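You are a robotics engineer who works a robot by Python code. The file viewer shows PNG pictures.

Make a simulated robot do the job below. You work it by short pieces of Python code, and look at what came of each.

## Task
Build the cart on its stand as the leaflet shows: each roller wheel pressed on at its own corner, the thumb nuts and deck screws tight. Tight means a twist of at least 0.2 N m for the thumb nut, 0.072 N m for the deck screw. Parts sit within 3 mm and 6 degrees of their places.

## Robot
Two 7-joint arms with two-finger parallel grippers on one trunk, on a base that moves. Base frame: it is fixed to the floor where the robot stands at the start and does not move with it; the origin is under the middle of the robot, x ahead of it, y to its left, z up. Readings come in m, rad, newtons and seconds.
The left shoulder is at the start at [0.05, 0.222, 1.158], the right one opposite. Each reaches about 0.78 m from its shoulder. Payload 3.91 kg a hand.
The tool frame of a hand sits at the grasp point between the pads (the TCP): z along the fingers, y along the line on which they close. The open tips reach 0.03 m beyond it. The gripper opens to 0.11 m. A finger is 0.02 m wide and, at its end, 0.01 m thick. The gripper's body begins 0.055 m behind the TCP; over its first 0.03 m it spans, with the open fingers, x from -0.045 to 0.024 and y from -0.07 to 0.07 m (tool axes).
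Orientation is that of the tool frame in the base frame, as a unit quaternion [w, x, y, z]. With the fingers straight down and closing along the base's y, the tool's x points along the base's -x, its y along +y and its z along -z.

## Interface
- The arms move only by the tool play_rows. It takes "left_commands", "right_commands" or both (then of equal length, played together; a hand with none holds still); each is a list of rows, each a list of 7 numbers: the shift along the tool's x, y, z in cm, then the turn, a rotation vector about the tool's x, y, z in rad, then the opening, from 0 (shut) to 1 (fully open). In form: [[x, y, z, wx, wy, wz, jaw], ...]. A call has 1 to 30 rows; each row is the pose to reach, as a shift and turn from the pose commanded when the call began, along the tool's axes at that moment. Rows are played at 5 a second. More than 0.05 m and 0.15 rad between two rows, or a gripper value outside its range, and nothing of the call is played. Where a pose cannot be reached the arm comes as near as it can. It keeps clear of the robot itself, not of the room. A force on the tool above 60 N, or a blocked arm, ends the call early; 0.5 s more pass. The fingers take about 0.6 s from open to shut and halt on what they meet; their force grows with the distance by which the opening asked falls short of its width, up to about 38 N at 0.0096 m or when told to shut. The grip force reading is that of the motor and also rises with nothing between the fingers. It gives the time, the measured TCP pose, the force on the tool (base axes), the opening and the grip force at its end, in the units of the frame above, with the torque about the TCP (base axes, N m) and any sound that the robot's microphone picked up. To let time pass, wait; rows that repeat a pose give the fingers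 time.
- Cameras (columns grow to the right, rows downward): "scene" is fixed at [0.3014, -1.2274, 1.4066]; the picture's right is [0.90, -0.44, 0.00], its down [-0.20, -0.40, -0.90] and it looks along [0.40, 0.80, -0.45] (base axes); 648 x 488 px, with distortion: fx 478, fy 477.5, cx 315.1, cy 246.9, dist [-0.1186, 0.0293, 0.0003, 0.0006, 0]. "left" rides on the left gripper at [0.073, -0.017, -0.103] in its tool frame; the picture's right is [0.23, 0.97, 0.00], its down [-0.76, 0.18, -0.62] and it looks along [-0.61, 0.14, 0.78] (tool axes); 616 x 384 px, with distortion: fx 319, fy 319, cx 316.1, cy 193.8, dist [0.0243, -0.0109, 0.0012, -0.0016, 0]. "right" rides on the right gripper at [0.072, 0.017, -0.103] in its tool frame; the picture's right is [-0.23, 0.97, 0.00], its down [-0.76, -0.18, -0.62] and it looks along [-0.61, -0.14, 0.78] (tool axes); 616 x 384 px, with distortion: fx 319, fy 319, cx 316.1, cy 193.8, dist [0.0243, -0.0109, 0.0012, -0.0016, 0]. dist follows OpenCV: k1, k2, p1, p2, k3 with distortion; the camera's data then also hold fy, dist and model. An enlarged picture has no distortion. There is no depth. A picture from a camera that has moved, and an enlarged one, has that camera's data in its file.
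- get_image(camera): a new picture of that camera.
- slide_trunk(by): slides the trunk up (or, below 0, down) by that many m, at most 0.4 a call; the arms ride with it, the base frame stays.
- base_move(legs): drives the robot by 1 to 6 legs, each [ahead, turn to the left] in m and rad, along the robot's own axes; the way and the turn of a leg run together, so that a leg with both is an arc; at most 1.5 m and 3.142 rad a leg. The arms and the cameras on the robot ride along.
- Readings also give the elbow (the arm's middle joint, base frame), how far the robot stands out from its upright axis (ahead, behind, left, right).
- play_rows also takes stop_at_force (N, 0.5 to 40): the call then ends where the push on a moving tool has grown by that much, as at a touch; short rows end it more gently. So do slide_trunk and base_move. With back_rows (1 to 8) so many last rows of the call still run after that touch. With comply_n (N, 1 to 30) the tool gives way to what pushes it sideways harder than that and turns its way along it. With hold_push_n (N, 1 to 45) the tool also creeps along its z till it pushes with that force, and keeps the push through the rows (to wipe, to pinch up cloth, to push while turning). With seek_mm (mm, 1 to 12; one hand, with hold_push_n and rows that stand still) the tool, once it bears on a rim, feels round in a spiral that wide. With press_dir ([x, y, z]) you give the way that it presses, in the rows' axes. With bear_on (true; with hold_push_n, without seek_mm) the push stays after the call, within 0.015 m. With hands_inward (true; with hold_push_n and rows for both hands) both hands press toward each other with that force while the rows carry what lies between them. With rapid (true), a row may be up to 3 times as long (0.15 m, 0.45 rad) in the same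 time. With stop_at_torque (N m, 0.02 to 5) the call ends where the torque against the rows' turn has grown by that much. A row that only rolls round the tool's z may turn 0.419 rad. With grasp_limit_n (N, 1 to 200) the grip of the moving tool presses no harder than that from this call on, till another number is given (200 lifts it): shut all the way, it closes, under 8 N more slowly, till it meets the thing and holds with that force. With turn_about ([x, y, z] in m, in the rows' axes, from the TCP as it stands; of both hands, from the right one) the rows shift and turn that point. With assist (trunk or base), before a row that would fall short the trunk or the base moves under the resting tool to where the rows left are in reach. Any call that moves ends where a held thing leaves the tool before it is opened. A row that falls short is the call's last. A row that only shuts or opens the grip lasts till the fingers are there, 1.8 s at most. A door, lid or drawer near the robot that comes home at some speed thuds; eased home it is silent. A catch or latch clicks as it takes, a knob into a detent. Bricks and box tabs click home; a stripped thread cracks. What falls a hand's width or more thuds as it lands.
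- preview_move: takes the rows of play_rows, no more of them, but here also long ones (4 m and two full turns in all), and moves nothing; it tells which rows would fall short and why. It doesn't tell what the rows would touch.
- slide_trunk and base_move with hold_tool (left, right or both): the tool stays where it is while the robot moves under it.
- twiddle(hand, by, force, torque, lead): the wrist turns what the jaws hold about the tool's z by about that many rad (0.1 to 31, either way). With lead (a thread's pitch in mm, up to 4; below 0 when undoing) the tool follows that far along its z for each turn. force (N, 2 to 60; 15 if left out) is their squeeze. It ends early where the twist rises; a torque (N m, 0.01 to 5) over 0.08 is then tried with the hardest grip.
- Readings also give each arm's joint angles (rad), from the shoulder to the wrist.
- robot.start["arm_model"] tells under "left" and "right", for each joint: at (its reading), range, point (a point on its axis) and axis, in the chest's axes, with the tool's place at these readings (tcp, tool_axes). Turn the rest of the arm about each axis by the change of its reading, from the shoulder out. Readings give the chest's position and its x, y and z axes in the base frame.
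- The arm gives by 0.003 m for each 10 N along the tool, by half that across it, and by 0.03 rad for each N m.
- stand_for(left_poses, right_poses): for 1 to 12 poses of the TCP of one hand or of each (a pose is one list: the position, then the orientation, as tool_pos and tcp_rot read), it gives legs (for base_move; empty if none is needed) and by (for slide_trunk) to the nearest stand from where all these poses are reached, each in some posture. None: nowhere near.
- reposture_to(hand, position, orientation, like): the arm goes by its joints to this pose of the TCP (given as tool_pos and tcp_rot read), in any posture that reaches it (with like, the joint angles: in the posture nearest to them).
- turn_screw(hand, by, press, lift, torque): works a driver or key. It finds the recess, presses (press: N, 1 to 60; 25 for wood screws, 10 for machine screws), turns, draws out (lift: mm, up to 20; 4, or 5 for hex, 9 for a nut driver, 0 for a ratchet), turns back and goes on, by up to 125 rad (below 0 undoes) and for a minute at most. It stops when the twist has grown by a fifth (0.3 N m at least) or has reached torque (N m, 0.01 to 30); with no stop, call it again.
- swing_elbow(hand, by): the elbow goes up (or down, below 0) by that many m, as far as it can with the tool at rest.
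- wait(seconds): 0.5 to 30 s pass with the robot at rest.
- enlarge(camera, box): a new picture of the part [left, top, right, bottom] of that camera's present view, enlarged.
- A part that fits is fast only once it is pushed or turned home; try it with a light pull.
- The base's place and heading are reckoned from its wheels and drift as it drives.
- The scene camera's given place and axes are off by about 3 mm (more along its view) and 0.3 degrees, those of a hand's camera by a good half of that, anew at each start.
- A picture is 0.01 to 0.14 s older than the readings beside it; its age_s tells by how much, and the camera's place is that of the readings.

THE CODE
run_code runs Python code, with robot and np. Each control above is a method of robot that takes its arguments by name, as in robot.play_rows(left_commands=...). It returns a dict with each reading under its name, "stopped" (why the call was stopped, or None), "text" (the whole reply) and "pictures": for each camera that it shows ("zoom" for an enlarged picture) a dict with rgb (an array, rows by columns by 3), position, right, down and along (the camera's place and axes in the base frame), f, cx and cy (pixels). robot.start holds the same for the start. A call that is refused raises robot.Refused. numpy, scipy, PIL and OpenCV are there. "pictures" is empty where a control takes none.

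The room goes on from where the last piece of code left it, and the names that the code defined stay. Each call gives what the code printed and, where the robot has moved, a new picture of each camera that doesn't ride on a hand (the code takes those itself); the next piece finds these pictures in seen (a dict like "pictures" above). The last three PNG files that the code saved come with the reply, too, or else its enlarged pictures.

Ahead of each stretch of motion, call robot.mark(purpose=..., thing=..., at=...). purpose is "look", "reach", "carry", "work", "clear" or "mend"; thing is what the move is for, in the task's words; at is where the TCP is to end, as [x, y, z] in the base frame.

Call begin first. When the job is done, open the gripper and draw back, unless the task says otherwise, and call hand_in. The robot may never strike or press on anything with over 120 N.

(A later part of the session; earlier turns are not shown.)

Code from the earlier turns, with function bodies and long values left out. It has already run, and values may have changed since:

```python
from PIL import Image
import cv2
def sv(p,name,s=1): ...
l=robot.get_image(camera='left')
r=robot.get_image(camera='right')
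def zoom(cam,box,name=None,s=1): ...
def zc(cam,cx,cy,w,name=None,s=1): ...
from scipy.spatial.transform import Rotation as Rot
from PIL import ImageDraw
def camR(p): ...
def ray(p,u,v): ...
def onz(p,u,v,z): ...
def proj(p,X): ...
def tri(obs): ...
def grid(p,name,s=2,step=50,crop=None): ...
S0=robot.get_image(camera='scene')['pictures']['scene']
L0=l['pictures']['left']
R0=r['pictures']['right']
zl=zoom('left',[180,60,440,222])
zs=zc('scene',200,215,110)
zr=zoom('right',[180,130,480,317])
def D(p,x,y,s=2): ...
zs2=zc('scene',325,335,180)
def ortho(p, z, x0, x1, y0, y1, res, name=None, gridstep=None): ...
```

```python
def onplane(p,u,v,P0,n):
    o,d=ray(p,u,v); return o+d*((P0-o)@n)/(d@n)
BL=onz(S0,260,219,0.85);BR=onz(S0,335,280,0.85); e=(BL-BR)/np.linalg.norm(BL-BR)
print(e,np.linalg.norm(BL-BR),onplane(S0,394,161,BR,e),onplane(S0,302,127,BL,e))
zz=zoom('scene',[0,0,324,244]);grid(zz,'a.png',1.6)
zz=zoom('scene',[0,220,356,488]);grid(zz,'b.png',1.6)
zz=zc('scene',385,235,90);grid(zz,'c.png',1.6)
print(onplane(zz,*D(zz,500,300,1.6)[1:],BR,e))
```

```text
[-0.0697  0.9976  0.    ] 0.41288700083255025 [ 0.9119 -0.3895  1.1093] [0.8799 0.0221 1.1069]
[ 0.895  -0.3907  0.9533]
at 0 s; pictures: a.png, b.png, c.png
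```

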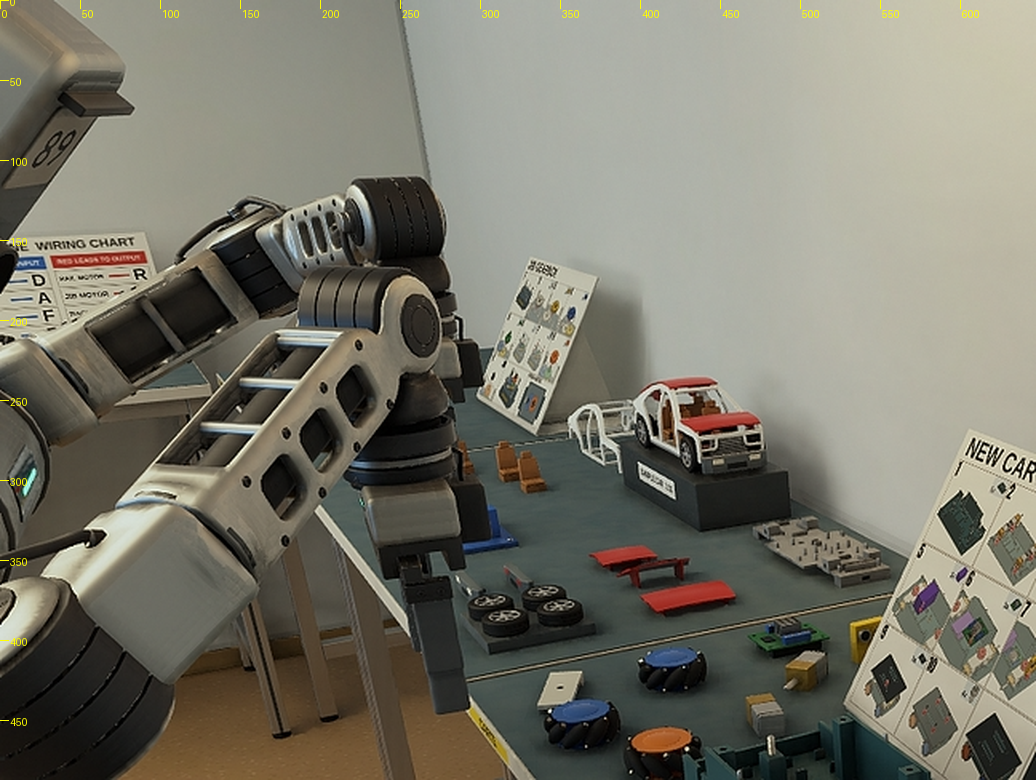

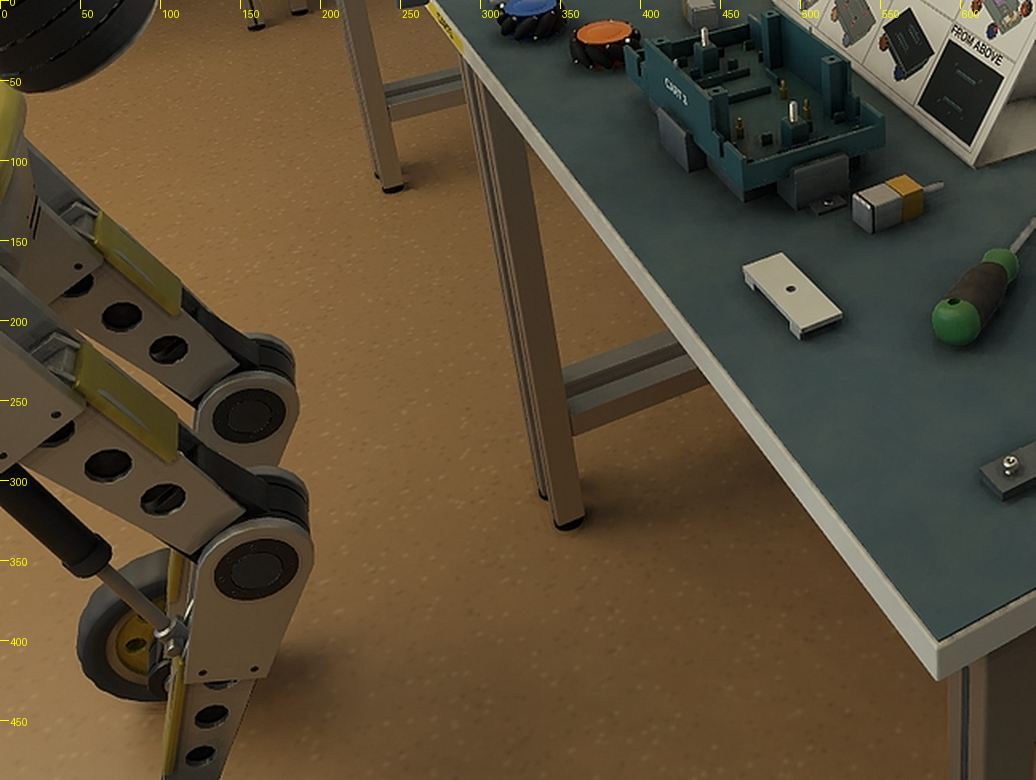

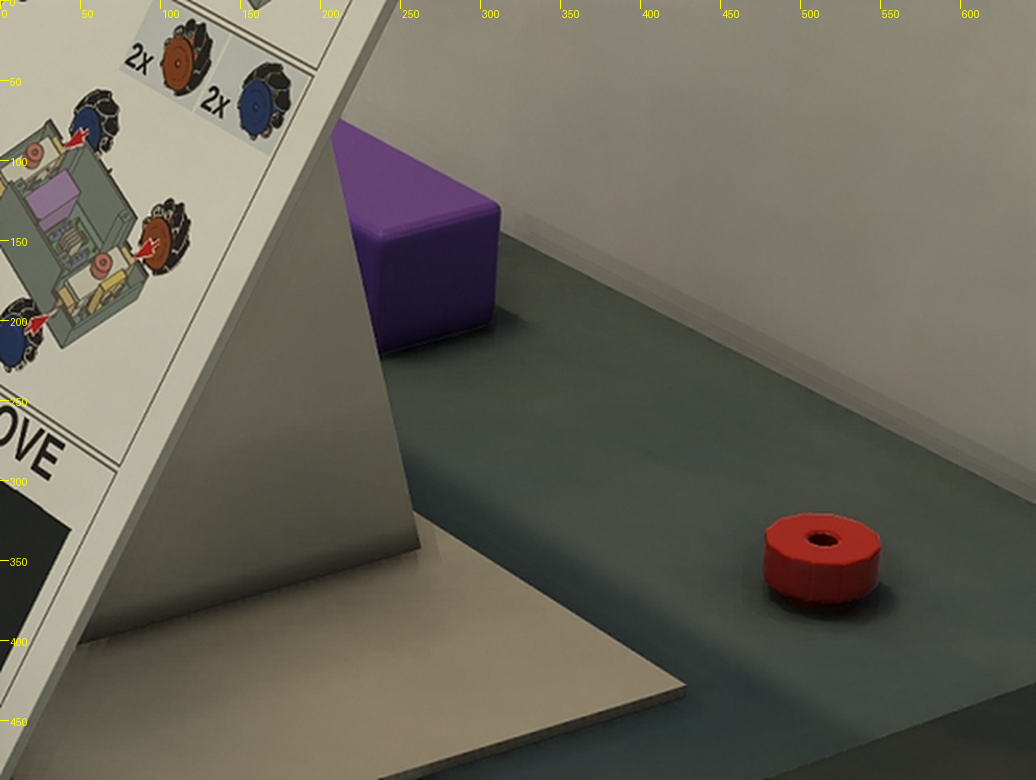

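```python
def Rq(q): return Rot.from_quat([q[1],q[2],q[3],q[0]]).as_matrix()
def qR(R):
    x,y,z,w=Rot.from_matrix(R).as_quat(); return [float(w),float(x),float(y),float(z)]
def Rz(a): return Rot.from_rotvec([0,0,a]).as_matrix()
def Ry(a): return Rot.from_rotvec([0,a,0]).as_matrix()
def Rx(a): return Rot.from_rotvec([a,0,0]).as_matrix()
RD=np.diag([-1.,1,-1])
def Rtool(yaw=0,pitch=0,roll=0):
    # pitch>0: fingers lean ahead (along the heading yaw); roll about tool z
    return Rz(yaw)@Ry(-pitch)@RD@Rz(roll)
print(Rtool(0,0.5))
for P in ([1.02,-0.17,0.875],[1.0,-0.358,0.86],[0.98,-0.56,0.88],[0.62,-0.26,0.9],[0.9,0.15,0.87]):
  for pit in (0,0.4,0.8):
    for h in ('left','right'):
        try:
            res=robot.stand_for(**{h+'_poses':[P+qR(Rtool(0.1,pit))]})
            print(P,pit,h,res['text'])
        except Exception as ex: print(P,pit,h,'EX',ex)
```

```text
[[-0.8776  0.      0.4794]
 [ 0.      1.      0.    ]
 [-0.4794  0.     -0.8776]]
[1.02, -0.17, 0.875] 0 left legs: [[0.0, -0.644], [0.375, 0.0], [0.0, -0.927]]
by: -0.2
[1.02, -0.17, 0.875] 0 right legs: [[0.0, -0.644], [0.375, 0.0], [0.0, 2.215]]
by: -0.2
[1.02, -0.17, 0.875] 0.4 left legs: [[0.0, -0.895], [0.4802, 0.0], [0.0, -0.152]]
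by: -0.2
[1.02, -0.17, 0.875] 0.4 right legs: [[0.0, -0.244], [0.3092, 0.0], [0.0, 0.768]]
by: -0.2
[1.02, -0.17, 0.875] 0.8 left legs: [[0.0, -0.876], [0.5858, 0.0], [0.0, 0.876]]
by: -0.2
[1.02, -0.17, 0.875] 0.8 right legs: [[0.0, -0.244], [0.3092, 0.0], [0.0, 0.768]]
by: -0.2
[1.0, -0.358, 0.86] 0 left legs: [[0.0, -0.895], [0.4802, 0.0], [0.0, -0.152]]
by: -0.2
[1.0, -0.358, 0.86] 0 right legs: [[0.0, -0.895], [0.4802, 0.0], [0.0, 1.943]]
by: -0.2
[1.0, -0.358, 0.86] 0.4 left legs: [[0.0, -0.895], [0.4802, 0.0], [0.0, -0.152]]
by: -0.2
[1.0, -0.358, 0.86] 0.4 right legs: [[0.0, -0.464], [0.3354, 0.0], [0.0, 0.988]]
by: -0.2
[1.0, -0.358, 0.86] 0.8 left legs: [[0.0, -0.876], [0.5858, 0.0], [0.0, 0.876]]
by: -0.2
[1.0, -0.358, 0.86] 0.8 right legs: [[0.0, -0.464], [0.3354, 0.0], [0.0, 0.726]]
by: -0.1
[0.98, -0.56, 0.88] 0 left legs: [[0.0, -1.052], [0.6047, 0.0], [0.0, 0.005]]
by: -0.2
[0.98, -0.56, 0.88] 0 right legs: [[0.0, -0.983], [0.5408, 0.0], [0.0, 2.03]]
by: -0.2
[0.98, -0.56, 0.88] 0.4 left legs: [[0.0, -0.983], [0.5408, 0.0], [0.0, -0.065]]
by: -0.2
[0.98, -0.56, 0.88] 0.4 right legs: [[0.0, -0.983], [0.5408, 0.0], [0.0, 1.506]]
by: 0.0
[0.98, -0.56, 0.88] 0.8 left legs: [[0.0, -1.052], [0.6047, 0.0], [0.0, 0.529]]
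by: -0.2
[0.98, -0.56, 0.88] 0.8 right legs: [[0.0, -0.785], [0.4243, 0.0], [0.0, 1.047]]
by: 0.0
[0.62, -0.26, 0.9] 0 left legs: [[0.0, -0.785], [0.3182, 0.0], [0.0, 0.785]]
by: 0.0
[0.62, -0.26, 0.9] 0 right legs: [[0.15, 0.0]]
by: 0.0
[0.62, -0.26, 0.9] 0.4 left legs: [[0.0, -0.983], [0.2704, 0.0], [0.0, 0.983]]
by: 0.0
[0.62, -0.26, 0.9] 0.4 right legs: [[0.075, 0.0]]
by: 0.0
[0.62, -0.26, 0.9] 0.8 left legs: [[0.0, -0.785], [0.2121, 0.0], [0.0, 0.785]]
by: 0.0
[0.62, -0.26, 0.9] 0.8 right legs: []
by: 0.0
[0.9, 0.15, 0.87] 0 left legs: [[0.0, -0.321], [0.2372, 0.0], [0.0, -0.726]]
by: -0.1
[0.9, 0.15, 0.87] 0 right legs: [[0.0, -0.321], [0.2372, 0.0], [0.0, 1.892]]
by: -0.1
[0.9, 0.15, 0.87] 0.4 left legs: [[0.0, -0.321], [0.2372, 0.0], [0.0, -0.202]]
by: 0.0
[0.9, 0.15, 0.87] 0.4 right legs: [[0.0, 0.464], [0.1677, 0.0], [0.0, 0.583]]
by: -0.1
[0.9, 0.15, 0.87] 0.8 left legs: [[0.0, -0.464], [0.3354, 0.0], [0.0, 0.464]]
by: 0.0
[0.9, 0.15, 0.87] 0.8 right legs: [[0.0, 0.464], [0.1677, 0.0], [0.0, 0.583]]
by: 0.0
at 0 s; pictures: scene
```

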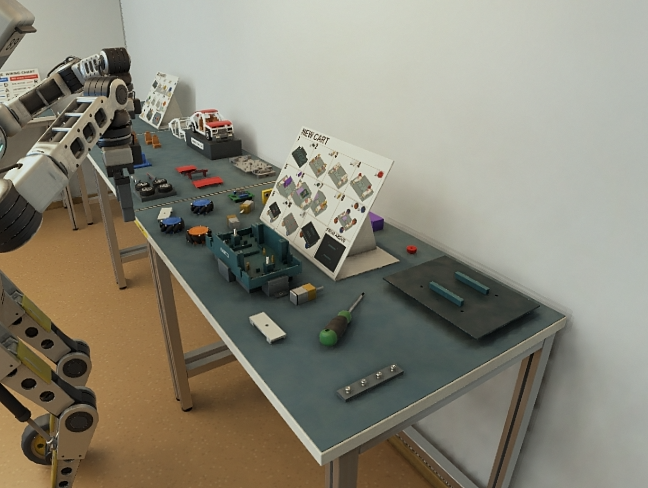

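```python
import time
Y=np.array([0,1.,0])
for n,(u,v) in dict(kneeRfront=(97,421),kneeLfront=(92,364),hip=(6,283),thighR=(5,345),chest=(38,30),chest2=(5,70),wheelLb=(48,464),wheelLc=(44,440)).items():
    print(n,[onplane(S0,u,v,np.array([0,y,0]),Y).round(3).tolist() for y in(-0.2,-0.1,0,0.1,0.2)])
print('wheel',onz(S0,48,464,0))
print('legs',onz(S0,187,410,0),onz(S0,123,288,0))
AM=robot.start['arm_model']
def fk(hand,q,full=False):
    m=AM[hand]; R=np.eye(3); t=np.zeros(3); pts=[];axs=[]
    for i in range(7):
        a=np.array(m['axis'][i],float);a/=np.linalg.norm(a);p=np.array(m['point'][i])
        pts.append(R@p+t);axs.append(R@a)
        Ri=Rot.from_rotvec(a*(q[i]-m['at'][i])).as_matrix()
        t=R@(p-Ri@p)+t; R=R@Ri
    P=R@np.array(m['tcp'])+t; RR=R@np.array(m['tool_axes']).T
    return (P,RR,np.array(pts),np.array(axs)) if full else (P,RR)
for h in('left','right'):
    P,RR,pts,axs=fk(h,AM[h]['at'],True); print(P,np.linalg.norm(pts[3]-pts[1]),np.linalg.norm(pts[5]-pts[3]),np.linalg.norm(pts[5]-P))
    P,RR,pts,axs=fk(h,[0,0,0,0,0,0,0],True); print(P,RR,pts,axs,sep='\n')
```

```text
kneeRfront [[0.178, -0.2, 0.469], [0.166, -0.1, 0.378], [0.154, 0.0, 0.287], [0.142, 0.1, 0.196], [0.131, 0.2, 0.104]]
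kneeLfront [[0.206, -0.2, 0.651], [0.197, -0.1, 0.578], [0.188, 0.0, 0.504], [0.179, 0.1, 0.431], [0.169, 0.2, 0.357]]
hip [[0.084, -0.2, 0.911], [0.062, -0.1, 0.863], [0.041, 0.0, 0.815], [0.02, 0.1, 0.767], [-0.001, 0.2, 0.719]]
thighR [[0.04, -0.2, 0.762], [0.015, -0.1, 0.699], [-0.011, -0.0, 0.636], [-0.036, 0.1, 0.574], [-0.062, 0.2, 0.511]]
chest [[0.253, -0.2, 1.397], [0.248, -0.1, 1.396], [0.243, 0.0, 1.395], [0.239, 0.1, 1.394], [0.234, 0.2, 1.393]]
chest2 [[0.184, -0.2, 1.333], [0.173, -0.1, 1.326], [0.161, 0.0, 1.318], [0.15, 0.1, 1.311], [0.138, 0.2, 1.304]]
wheelLb [[0.03, -0.2, 0.373], [0.004, -0.1, 0.272], [-0.023, 0.0, 0.171], [-0.049, 0.1, 0.071], [-0.075, 0.2, -0.03]]
wheelLc [[0.044, -0.2, 0.458], [0.018, -0.1, 0.365], [-0.007, 0.0, 0.273], [-0.032, 0.1, 0.181], [-0.057, 0.2, 0.088]]
wheel [-0.0675  0.1702  0.    ]
legs [0.4558 0.2263 0.    ] [0.3369 1.3174 0.    ]
[ 0.3999  0.0557 -0.0266] 0.2982717217571924 0.28876151059308436 0.19000002631578766
[ 0.0499  0.2221 -0.7757]
[[-1.      0.      0.    ]
 [ 0.      1.     -0.0002]
 [-0.     -0.0002 -1.    ]]
[[ 0.05    0.1578  0.    ]
 [ 0.05    0.2222  0.    ]
 [ 0.05    0.2222 -0.0892]
 [ 0.07    0.2223 -0.2976]
 [ 0.0499  0.2222 -0.3898]
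 [ 0.0499  0.2222 -0.5857]
 [ 0.0499  0.2222 -0.6407]]
[[ 0.     -1.      0.    ]
 [ 1.      0.      0.0001]
 [-0.0001  0.0001  1.    ]
 [ 0.0001 -1.      0.0001]
 [-0.      0.0002  1.    ]
 [ 0.0001 -1.      0.0002]
 [-0.      0.0002  1.    ]]
[ 0.3474 -0.3098 -0.0557] 0.29828885329492283 0.28865309629380387 0.19000010526312874
[ 0.05   -0.2222 -0.7756]
[[-1.      0.0002 -0.    ]
 [ 0.0002  1.     -0.0001]
 [ 0.     -0.0001 -1.    ]]
[[ 0.05   -0.1578  0.    ]
 [ 0.05   -0.2222  0.    ]
 [ 0.05   -0.2222 -0.0894]
 [ 0.07   -0.2222 -0.2976]
 [ 0.05   -0.2222 -0.3897]
 [ 0.05   -0.2222 -0.5856]
 [ 0.05   -0.2222 -0.6406]]
[[ 0.     -1.      0.    ]
 [-1.      0.      0.0001]
 [-0.0001  0.     -1.    ]
 [-0.0001 -1.     -0.    ]
 [-0.0001 -0.     -1.    ]
 [-0.0001 -1.      0.0001]
 [-0.     -0.0001 -1.    ]]
at 0 s; pictures: none, as the robot has not moved
```

```python
ZT=0.85
a=onz(*D(R0,45,322,1.5),ZT); b=onz(*D(R0,900,52,1.5),ZT); c=onz(*D(L0,20,0,1.5),ZT); d_=onz(*D(L0,728,92,1.5),ZT)
print(a,b,c,d_)
print('cushion',onz(*D(R0,146,163,1.5),0.15),onz(*D(R0,265,150,1.5),0.05),onz(*D(R0,130,33,1.5),0.05),'leg',onz(*D(R0,305,112,1.5),0))
zch=zc('scene',255,260,108)
for n,(x,y,z) in dict(postNL=(197,154,.9315),postNR=(417,353,.9315),postFL=(632,47,.9315),postFR=(877,228,.9315)).items(): print(n,onz(*D(zch,x,y,1.8),z))
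```

```text
[ 0.4909 -0.7741  0.85  ] [ 0.4152 -0.0281  0.85  ] [ 0.4479 -0.2529  0.85  ] [0.3907 0.2543 0.85  ]
cushion [ 0.5528 -1.1284  0.15  ] [ 0.6147 -0.9022  0.05  ] [ 0.315  -1.0525  0.05  ] leg [ 0.5631 -0.7853  0.    ]
postNL [ 0.5526 -0.2079  0.9315]
postNR [ 0.5655 -0.3222  0.9315]
postFL [ 0.6594 -0.1952  0.9315]
postFR [ 0.6726 -0.3096  0.9315]
at 0 s; pictures: 054_zoom.png
```

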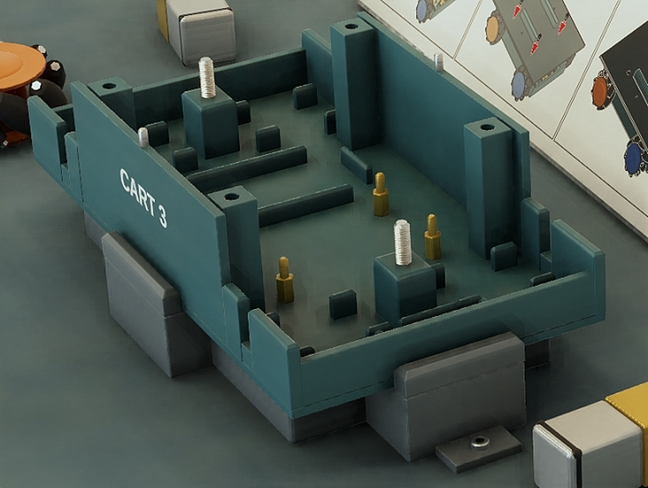

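```python
ST={}
def upd(res,show=True):
    for k,v in res.items():
        if k not in('pictures',): ST[k]=v
    if show:
        print(res['text'])
    return res
upd(robot.start,False)
robot.mark(purpose='reach',thing='motor',at=[0.616,-0.202,1.133])
res=upd(robot.base_move(legs=[[0,-1.2],[0.24,0],[0.173,1.314]]))
L1=robot.get_image(camera='left')['pictures']['left'];R1=robot.get_image(camera='right')['pictures']['right']
grid(L1,'a.png',2);grid(R1,'b.png',2)
```

```text
time: 8.2
left_tool_pos: [0.6203, -0.203, 1.1301]
left_tcp_rot: [0.0, -0.053, 0.999, 0.001]
left_ft_force: [0.3, 0.2, -0.1]
left_torque: [-0.01, -0.02, 0.02]
left_finger_gap: 0.1099
left_finger_force: 0.0
left_joint angles: [1.977, 0.415, -1.534, 1.681, -1.175, 1.723, -1.836]
left_elbow: [0.5016, 0.0548, 1.2721]
right_tool_pos: [0.6057, -0.5705, 1.1023]
right_tcp_rot: [0.001, -0.05, 0.999, 0.0]
right_ft_force: [-0.6, 0.3, -0.5]
right_torque: [0.01, 0.01, 0.02]
right_finger_gap: 0.1102
right_finger_force: 0.0
right_joint angles: [1.548, 1.225, -1.052, 2.051, -1.332, 2.011, -2.264]
right_elbow: [0.4478, -0.7766, 1.1644]
trunk travel left (down, up): [-0.4, 0.082]
robot x, y, heading: [0.2285, -0.2994, 0.105]
stands out: [0.445, 0.293, 0.381, 0.565]
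chest position: [0.2279, -0.2993, 1.1582]
chest axes: [[0.9946, 0.1039, -0.0001], [-0.1039, 0.9946, -0.0001], [0.0001, 0.0001, 1.0]]
at 8 s; pictures: scene, a.png, b.png
```

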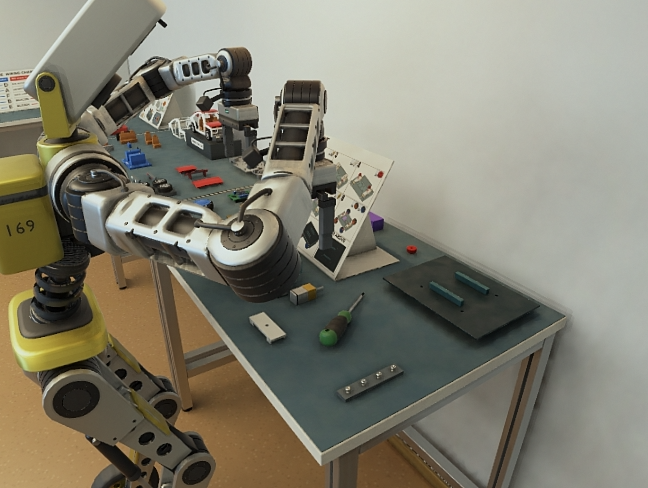

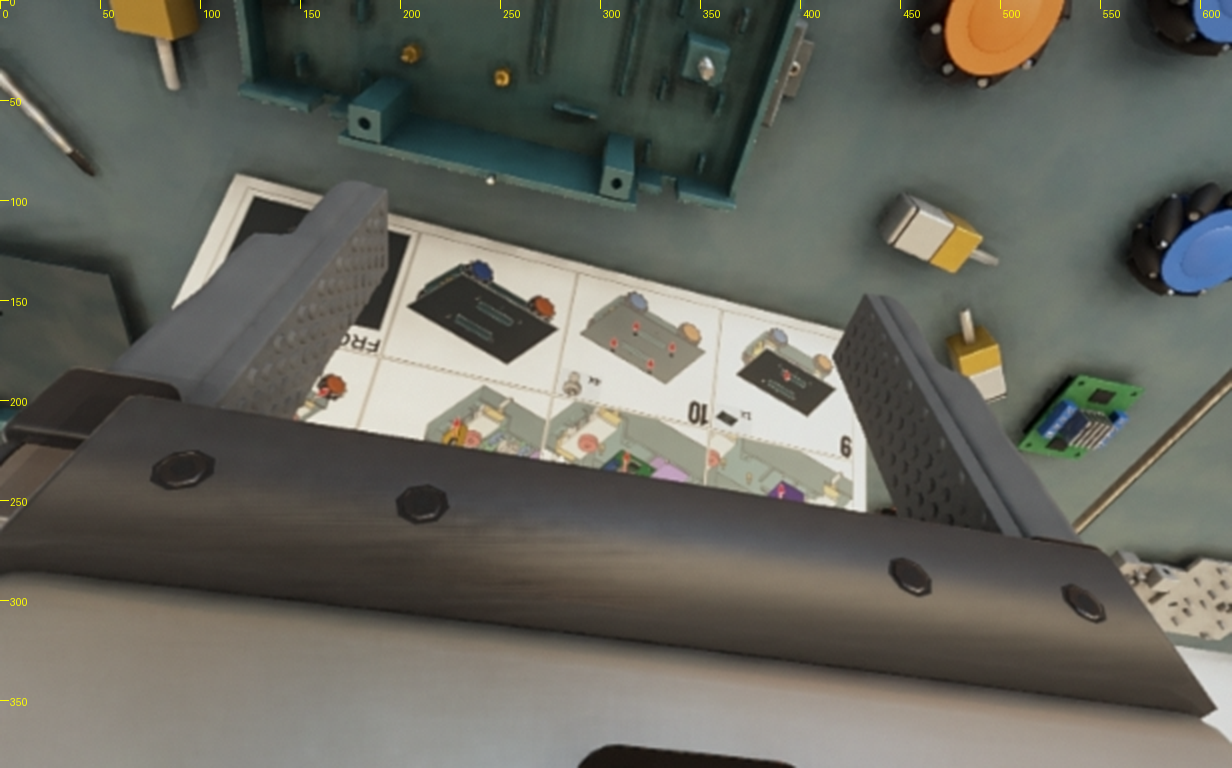

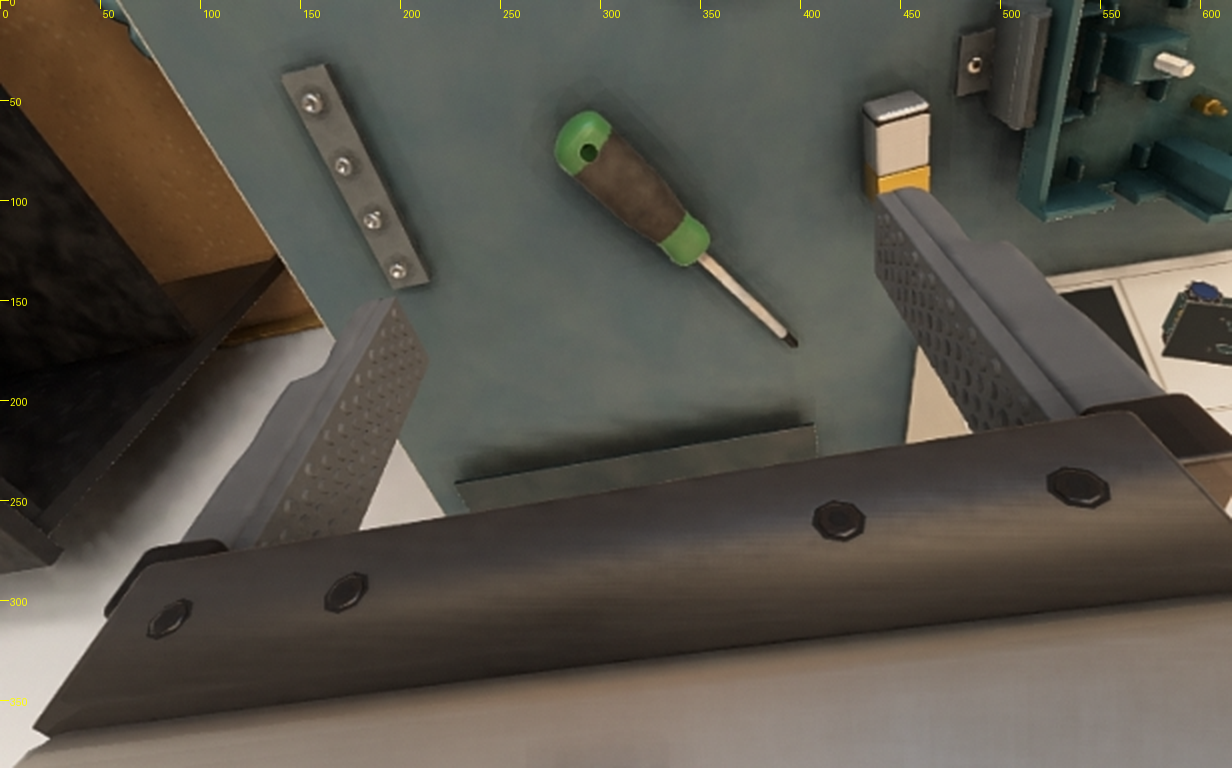

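```python
def hires(cam,box=None,k=3):
    W,H=(648,488) if cam=='scene' else (616,384)
    if box is None: box=[0,0,616,260]
    x0,y0,x1,y1=box; tw,th=W/k,H/k
    nx=max(1,int(np.ceil((x1-x0-tw)/(tw*0.88)))+1); ny=max(1,int(np.ceil((y1-y0-th)/(th*0.88)))+1)
    xs=np.linspace(x0,x1-tw,nx) if nx>1 else [(x0+x1-tw)/2]; ys=np.linspace(y0,y1-th,ny) if ny>1 else [(y0+y1-th)/2]
    T=[]
    for y in ys:
        for x in xs:
            x=min(max(x,0),W-tw);y=min(max(y,0),H-th)
            T.append(zoom(cam,[x,y,x+tw,y+th]))
    f=T[0]['f']
    lo=np.min([[-t['cx']/t['f']*f,-t['cy']/t['f']*f] for t in T],0); hi=np.max([[(t['rgb'].shape[1]-t['cx'])/t['f']*f,(t['rgb'].shape[0]-t['cy'])/t['f']*f] for t in T],0)
    cx,cy=-lo; w,h=np.ceil(hi-lo).astype(int)
    acc=np.zeros((h,w,3),np.float32); wt=np.zeros((h,w),np.float32)
    for t in T:
        s=f/t['f']; M=np.array([[s,0,cx-s*t['cx']],[0,s,cy-s*t['cy']]])
        hh,ww=t['rgb'].shape[:2]
        m=np.minimum.outer(np.minimum(np.arange(hh)+1,hh-np.arange(hh)),np.minimum(np.arange(ww)+1,ww-np.arange(ww))).astype(np.float32)**2
        mw=cv2.warpAffine(m,M,(w,h)); acc+=cv2.warpAffine(t['rgb'].astype(np.float32),M,(w,h),flags=cv2.INTER_CUBIC,borderMode=cv2.BORDER_REPLICATE)*mw[...,None]; wt+=mw
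    out={k_:T[0][k_] for k_ in('position','right','down','along')}
    out.update(rgb=np.clip(acc/np.maximum(wt,1e-6)[...,None],0,255).astype(np.uint8),f=f,cx=cx,cy=cy,cam=cam)
    if cam!='scene': out['tcp']=np.array(ST[cam+'_tool_pos']); out['q']=np.array(ST[cam+'_tcp_rot'])
    return out
def view(p,name,crop=None,s=1,gam=1.0,pts=None,lines=None):
    a=p['rgb']
    if gam!=1: a=(255*(a/255.)**gam).astype(np.uint8)
    im=Image.fromarray(a); x0=y0=0
    if crop: crop=[int(c) for c in crop]; im=im.crop(crop); x0,y0=crop[:2]
    if s!=1: im=im.resize((int(im.width*s),int(im.height*s)),Image.LANCZOS)
    d=ImageDraw.Draw(im)
    f=lambda uv:((uv[0]-x0+.5)*s-.5,(uv[1]-y0+.5)*s-.5)
    if pts is not None:
        for uv in proj(p,pts):
            X,Y=f(uv); d.line([X-5,Y,X+5,Y],fill=(255,0,255)); d.line([X,Y-5,X,Y+5],fill=(255,0,255))
    if lines is not None:
        for ln in lines: d.line([f(uv) for uv in proj(p,ln)],fill=(255,0,255))
    im.save(name)
t=time.time()
HL1=hires('left',[0,0,616,230],3);HR1=hires('right',[0,0,616,230],3); print(time.time()-t,HL1['rgb'].shape)
view(HL1,'a.png',[300,0,1300,450],1.4,0.8); view(HR1,'b.png',[1200,0,1848,450],2,0.8)
print({k:v for k,v in HL1.items() if k!='rgb'},{k:v for k,v in L1.items() if k!='rgb'})
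```

```text
14.876893281936646 (695, 1847, 3)
{'position': array([ 0.5487, -0.2269,  1.2358]), 'right': array([-0.3294,  0.9442, -0.    ]), 'down': array([0.7382, 0.2575, 0.6236]), 'along': array([ 0.5888,  0.2054, -0.7818]), 'f': 965.9, 'cx': np.float64(943.4), 'cy': np.float64(584.9335034899468), 'cam': 'left', 'tcp': array([ 0.6203, -0.203 ,  1.1301]), 'q': array([ 0.   , -0.053,  0.999,  0.001])} {'position': array([ 0.5487, -0.2269,  1.2358]), 'right': array([-0.3294,  0.9442, -0.    ]), 'down': array([0.7382, 0.2575, 0.6236]), 'along': array([ 0.5888,  0.2054, -0.7818]), 'f': 319.0, 'cx': 316.1, 'cy': 193.8, 'fy': 319.0, 'dist': array([ 0.0243, -0.0109,  0.0012, -0.0016,  0.    ]), 'model': 'radial', 'age_s': 0.036}
at 8 s; pictures: a.png, b.png
```

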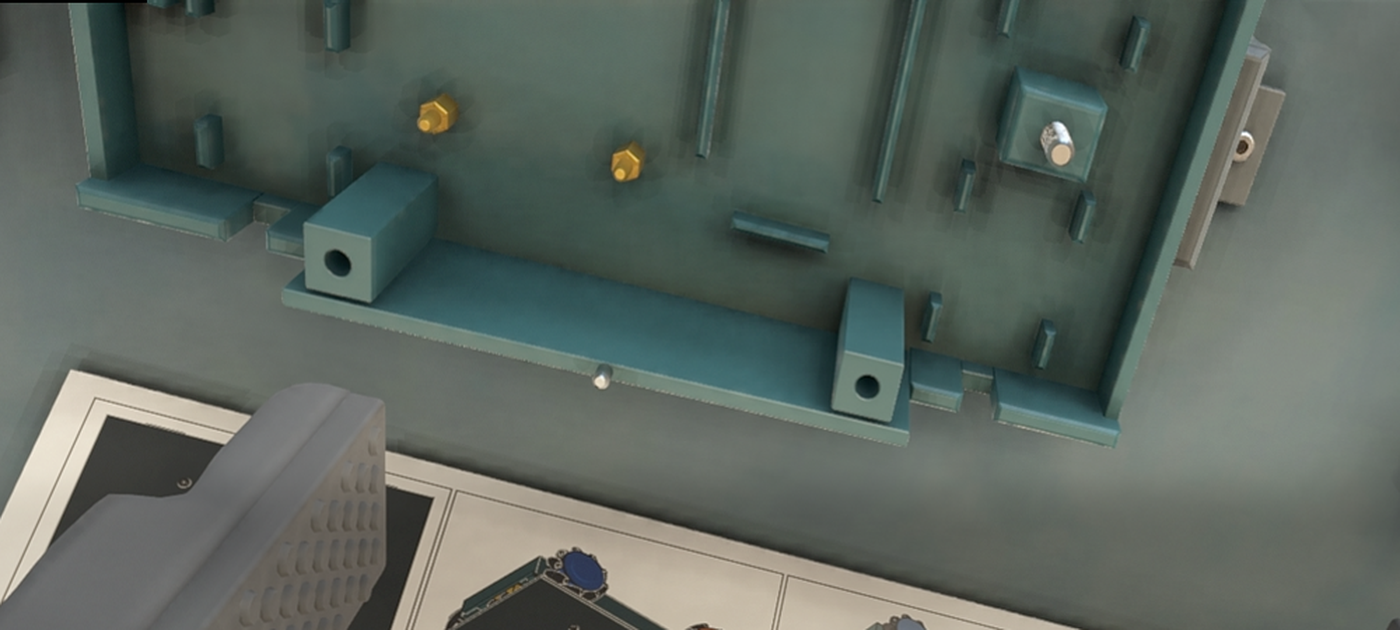

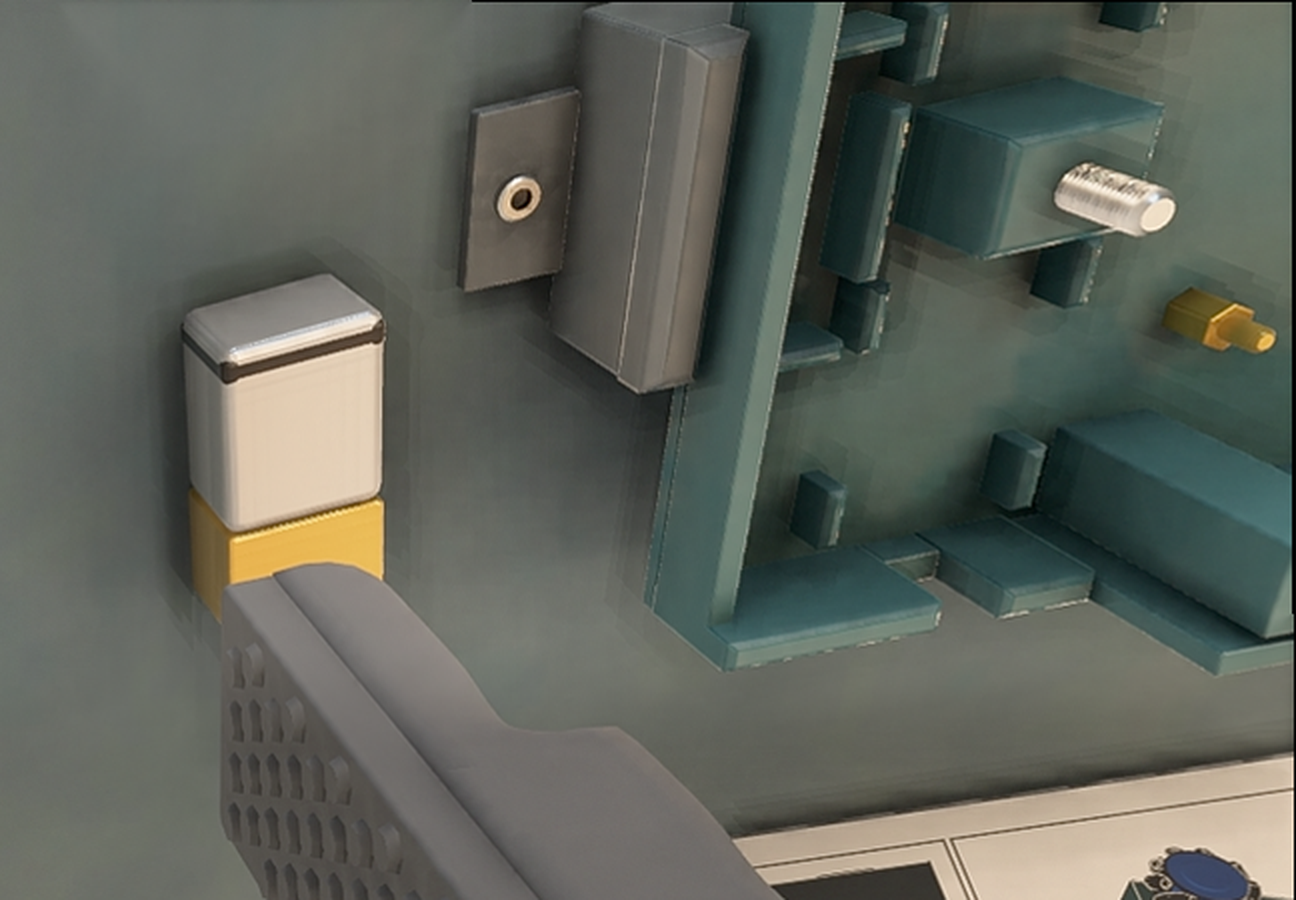

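```python
def V(p,x,y,crop=(0,0),s=1): return (p,(x+.5)/s-.5+crop[0],(y+.5)/s-.5+crop[1])
zg=zc('scene',300,190,190); view(zg,'a.png',None,1.8,0.8)
zg2=zc('scene',230,110,160); view(zg2,'b.png',None,1.8,0.8)
l1=lambda x,y:V(HL1,x,y,(300,0),1.4); r1=lambda x,y:V(HR1,x,y,(1200,0),2); sc=lambda x,y:V(zch,x,y,(0,0),1.8)
OBS={}
def add(n,o,stand=1): OBS.setdefault(n,[]).append((o[0],o[1],o[2],stand))
for n,xy in dict(postNL=(197,154),postNR=(417,353),postFL=(632,47),postFR=(877,228),pinN=(257,232),pinF=(788,98),studL=(370,105),studR=(723,398),soFL=(683,312),soFR=(777,387),soNR=(510,463),screwR=(863,793),cFR=(1088,455)).items(): add(n,sc(*xy),-1)
for n,xy in dict(postFR=(337,262),postFL=(868,386),pinF=(600,381),studL=(1061,152),soFR=(425,125),soFL=(621,175),screwL=(1243,146),cFR=(77,204)).items(): add(n,l1(*xy))
for n,xy in dict(studR=(1158,213),soFR=(1266,340),screwR=(520,198),cFR=(728,670)).items(): add(n,r1(*xy))
for n,o in OBS.items():
    if len(o)>1: print(n,tri([x[:3] for x in o]))
print(tri([r1(1266,340),l1(425,125)]),tri([r1(728,670),l1(77,204)]))
```

```text
postFL (array([ 0.6597, -0.1959,  0.932 ]), [0.53, 0.53])
postFR (array([ 0.6715, -0.3127,  0.9331]), [0.15, 0.15])
pinF (array([ 0.6756, -0.2534,  0.9391]), [0.58, 0.58])
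studL (array([ 0.6029, -0.1716,  0.9186]), [0.13, 0.13])
studR (array([ 0.6228, -0.3458,  0.9189]), [0.24, 0.24])
soFL (array([ 0.6447, -0.2623,  0.8964]), [0.12, 0.12])
soFR (array([ 0.6496, -0.3065,  0.8973]), [0.38, 0.74, 1.08])
screwR (array([ 0.6276, -0.4029,  0.854 ]), [0.02, 0.02])
cFR (array([ 0.6904, -0.3781,  0.9052]), [0.3, 0.88, 1.15])
(array([ 0.6496, -0.3065,  0.8978]), [0.88, 0.88]) (array([ 0.6904, -0.3781,  0.9056]), [1.0, 1.0])
at 8 s; pictures: a.png, b.png
```

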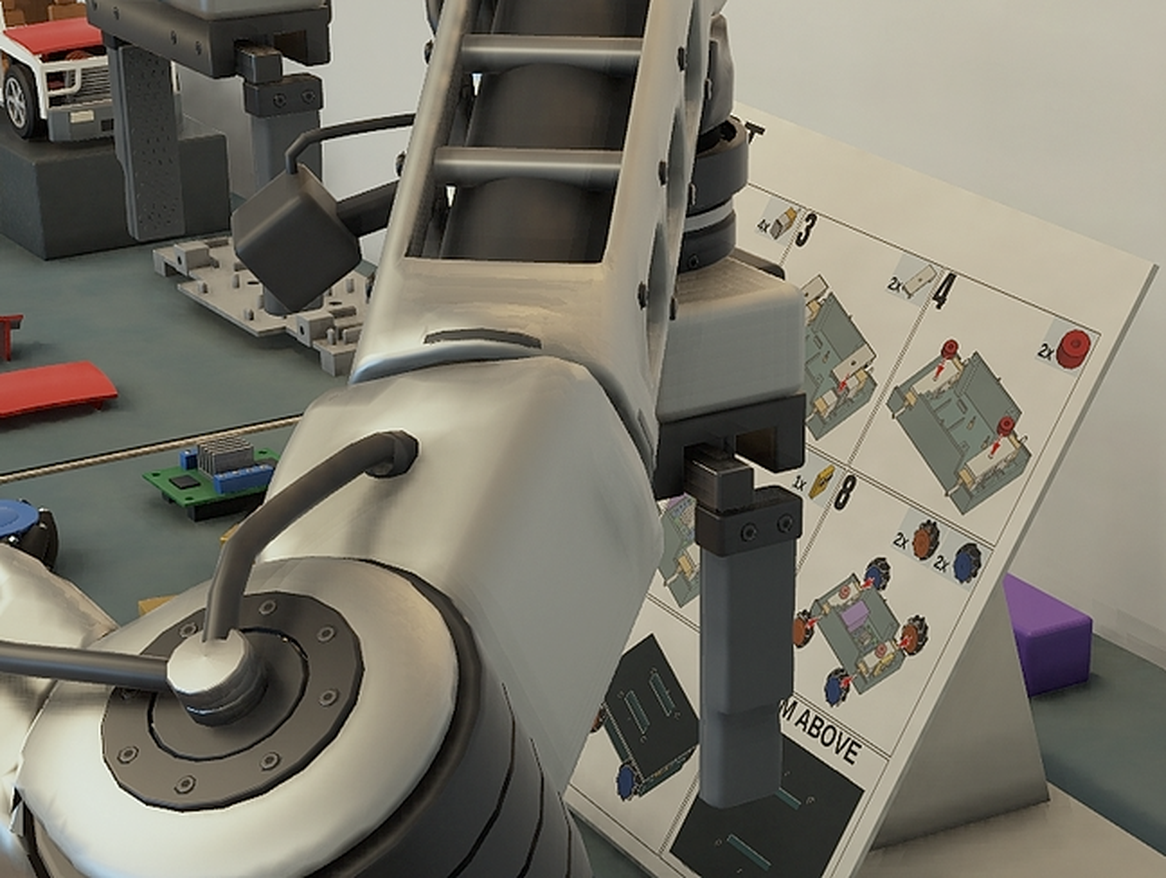

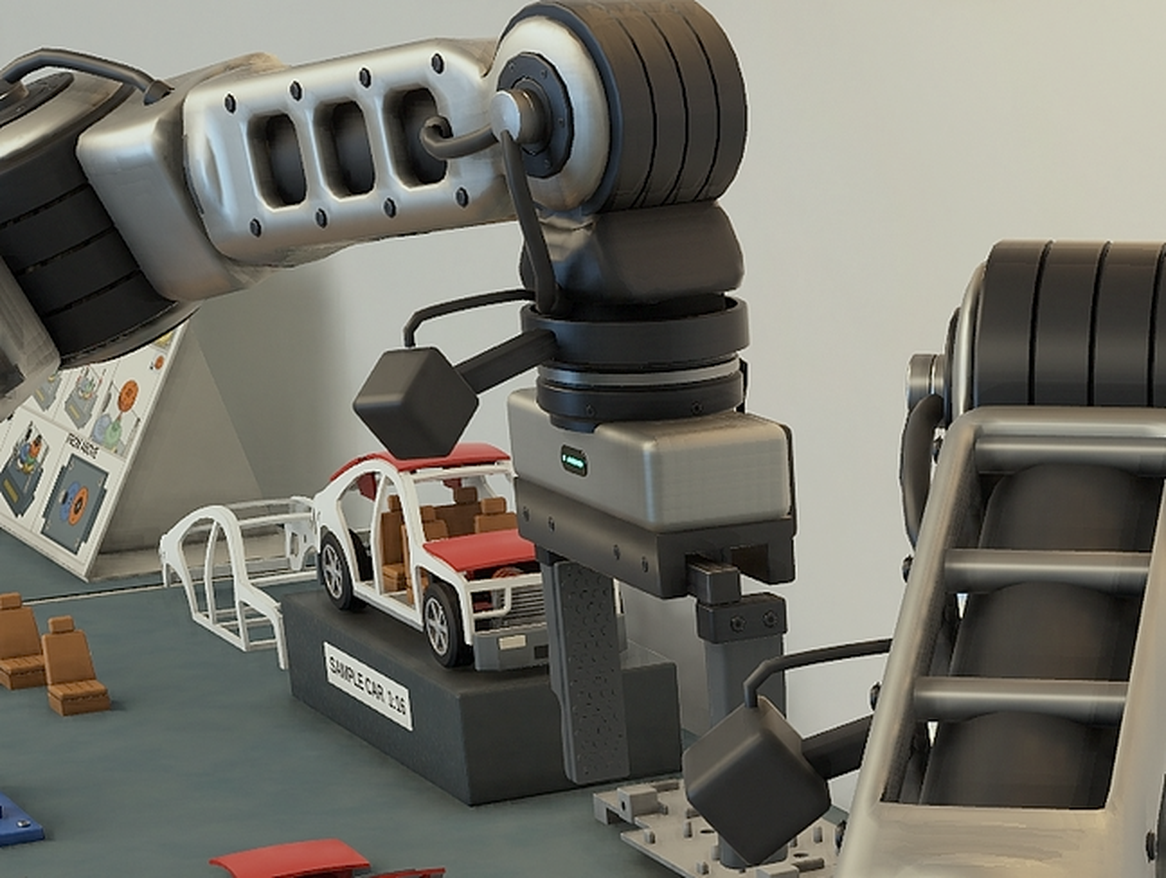

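```python
s2=lambda x,y:V(zs2,x,y,(0,0),1.8)
print(tri([r1(231,535),s2(474,150)]),tri([r1(383,499),s2(434,122)]))
for xy in [(483,101),(524,132),(362,147),(405,175)]: print(onz(*s2(*xy),0.875))
print('tip',onz(*s2(573,124),0.8625),'bottom',onz(*s2(405,240),0.85),onz(*s2(524,196),0.85))
CH=np.array([0.6128,-0.2587,0]); CY=0.114
def c2b(u,v,z): return np.array([CH[0]+u*np.cos(CY)-v*np.sin(CY),CH[1]+u*np.sin(CY)+v*np.cos(CY),z])
def b2c(P):
    d=np.array(P)-CH; return np.array([d[0]*np.cos(CY)+d[1]*np.sin(CY),-d[0]*np.sin(CY)+d[1]*np.cos(CY),P[2]])
def orthoF(p,z,C,yaw,u0,u1,v0,v1,res,name=None,step=None,gam=0.8):
    us=np.arange(u1,u0,-res); vs=np.arange(v1,v0,-res); U,Vv=np.meshgrid(us,vs,indexing='ij')
    P=np.stack([C[0]+U*np.cos(yaw)-Vv*np.sin(yaw),C[1]+U*np.sin(yaw)+Vv*np.cos(yaw),np.full(U.shape,z)],-1).reshape(-1,3)
    uv=proj(p,P).astype(np.float32)
    im=cv2.remap(p['rgb'],uv[:,0].reshape(U.shape),uv[:,1].reshape(U.shape),cv2.INTER_CUBIC)
    if name:
        I=Image.fromarray((255*(im/255.)**gam).astype(np.uint8)); d=ImageDraw.Draw(I,'RGBA')
        if step:
            for x in np.arange(np.ceil(u0/step-1e-9)*step,u1,step):
                Y=(u1-x)/res; d.line([0,Y,I.width,Y],fill=(255,255,0,45)); d.text((2,Y-10),'%d'%round(x*1000),fill=(255,255,0))
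            for y in np.arange(np.ceil(v0/step-1e-9)*step,v1,step):
                X=(v1-y)/res; d.line([X,0,X,I.height],fill=(255,255,0,45)); d.text((X+2,2),'%d'%round(y*1000),fill=(255,255,0))
        I.save(name)
    return im
_=orthoF(HL1,0.875,CH,CY,0.0,0.25,0.2,0.55,0.0003,'a.png',0.02)
def pose(h): return np.array(ST[h+'_tool_pos'],float),Rq(np.array(ST[h+'_tcp_rot'],float)/np.linalg.norm(ST[h+'_tcp_rot']))
JAW={'left':1.0,'right':1.0}
def dense(h,wps,blend=0.04,start=None):
    p0,R0=pose(h) if start is None else start
    W=[(p0,R0,JAW[h])]
    for w in wps:
        p,R,j=(list(w)+[None,None])[:3]
        W.append((W[-1][0] if p is None else np.array(p,float),W[-1][1] if R is None else R,W[-1][2] if j is None else j))
    def lerp(a,b,t): return (a[0]+(b[0]-a[0])*t,a[1]@Rot.from_rotvec(Rot.from_matrix(a[1].T@b[1]).as_rotvec()*t).as_matrix(),a[2]+(b[2]-a[2])*t)
    out=[W[0]];cur=W[0]
    for i in range(1,len(W)):
        if i<len(W)-1:
            la=np.linalg.norm(W[i][0]-W[i-1][0]);lb=np.linalg.norm(W[i+1][0]-W[i][0]); r=min(blend,la*.45,lb*.45)
            if r>1e-4:
                A=lerp(W[i],W[i-1],r/la);B=lerp(W[i],W[i+1],r/lb)
                out+=[lerp(cur,A,t) for t in np.linspace(0,1,41)[1:]]
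                out+=[lerp(lerp(A,W[i],t),lerp(W[i],B,t),t) for t in np.linspace(0,1,21)[1:]]; cur=B; continue
        out+=[lerp(cur,W[i],t) for t in np.linspace(0,1,41)[1:]];cur=W[i]
    return out,lerp
def plan(h,wps,v=0.04,w=0.125,blend=0.04,n=None,ease=True,start=None):
    Dn,lerp=dense(h,wps,blend,start)
    ds=[max(np.linalg.norm(b[0]-a[0])/v,Rot.from_matrix(a[1].T@b[1]).magnitude()/w,abs(a[2]-b[2])/0.5,1e-9) for a,b in zip(Dn[:-1],Dn[1:])]
    s=np.concatenate([[0],np.cumsum(ds)]);L=s[-1]
    def prof(n):
        wt=np.ones(n)
        if ease and n>=4: wt[0]=0.55;wt[-1]=0.35;wt[-2]=0.75
        return wt
    if n is None:
        n=1
        while prof(n).sum()<L-1e-6: n+=1
    t=np.cumsum(prof(n));t=t/t[-1]*L;out=[]
    for x in t:
        i=min(np.searchsorted(s,x),len(s)-1);i=max(i,1); out.append(lerp(Dn[i-1],Dn[i],min(1,(x-s[i-1])/(s[i]-s[i-1]))))
    return out
def torows(poses,p0,R0):
    return [[float(x) for x in list(R0.T@(p-p0)*100)+list(Rot.from_matrix(R0.T@R).as_rotvec())+[min(1,max(0,j))]] for p,R,j in poses]
def brief(res,hs=('left','right')):
    keys=('time','left_','right_','trunk travel','robot x','stands out','chest ')
    extra=[ln for ln in res['text'].split('\n') if not ln.startswith(keys)]
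    print('t',res.get('time'),'stopped:',res.get('stopped'),' | '.join(extra))
    for h in hs:
        p,R=pose(h); print(' ',h,'pos',p,'c',b2c(p),'z',R[:,2],'yawx %.3f'%np.arctan2(-R[1,0],-R[0,0]),'F',ST[h+'_ft_force'],'T',ST[h+'_torque'],'gap',ST[h+'_finger_gap'],ST[h+'_finger_force'],'\n     q',ST[h+'_joint angles'],'elb',ST[h+'_elbow'])
def mkplans(left,right,kw):
    P={h:plan(h,w,**kw) for h,w in(('left',left),('right',right)) if w is not None}
    n=max(len(x) for x in P.values())
    return {h:plan(h,w,n=n,**kw) for h,w in(('left',left),('right',right)) if w is not None},n
def pv(left=None,right=None,**kw):
    P,n=mkplans(left,right,kw); idx=np.unique(np.linspace(0,n-1,min(n,30)).round().astype(int))
    res=robot.preview_move(**{h+'_commands':torows([P[h][i] for i in idx],*pose(h)) for h in P}); print(n,'rows:',res['text']); return res
def go(left=None,right=None,v=0.04,w=0.125,blend=0.04,ease=True,hold=0,quiet=False,**opt):
    P,n=mkplans(left,right,dict(v=v,w=w,blend=blend,ease=ease))
    for h in P: P[h]=P[h]+[P[h][-1]]*hold
    n+=hold; k=int(np.ceil(n/30)); m=int(np.ceil(n/k))
    for i in range(0,n,m):
        res=robot.play_rows(**{h+'_commands':torows(P[h][i:i+m],*pose(h)) for h in P},**opt); upd(res,False)
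        for h in P: JAW[h]=P[h][min(i+m,n)-1][2]
        if res['stopped']: break
    if not quiet: brief(res,list(P))
    return res
lookL=[([0.60,-0.02,1.17],Rtool(-0.05,0.25)),([0.66,0.22,1.15],Rtool(-0.35,0.55))]
r_=pv(left=lookL); print(r_.keys())
```

```text
(array([ 0.6703, -0.4515,  0.8753]), [0.36, 0.36]) (array([ 0.6682, -0.4251,  0.8724]), [0.57, 0.57])
[ 0.6866 -0.424   0.875 ]
[ 0.6901 -0.4483  0.875 ]
[ 0.6376 -0.4329  0.875 ]
[ 0.6432 -0.4551  0.875 ]
tip [ 0.7167 -0.4328  0.8625] bottom [ 0.6426 -0.4553  0.85  ] [ 0.6899 -0.4488  0.85  ]
13 rows: left hand would fall short: row 10, 11, 12, 13 (row 10: joint 7 at its end (1 is at the shoulder); short by 0.021 m and 0.035 rad; another posture of the arm reaches the last pose; with assist the robot looks for a place from which the rows are in reach)
dict_keys(['stopped', 'text', 'left hand would fall short', 'pictures'])
at 8 s; pictures: scene, a.png
```

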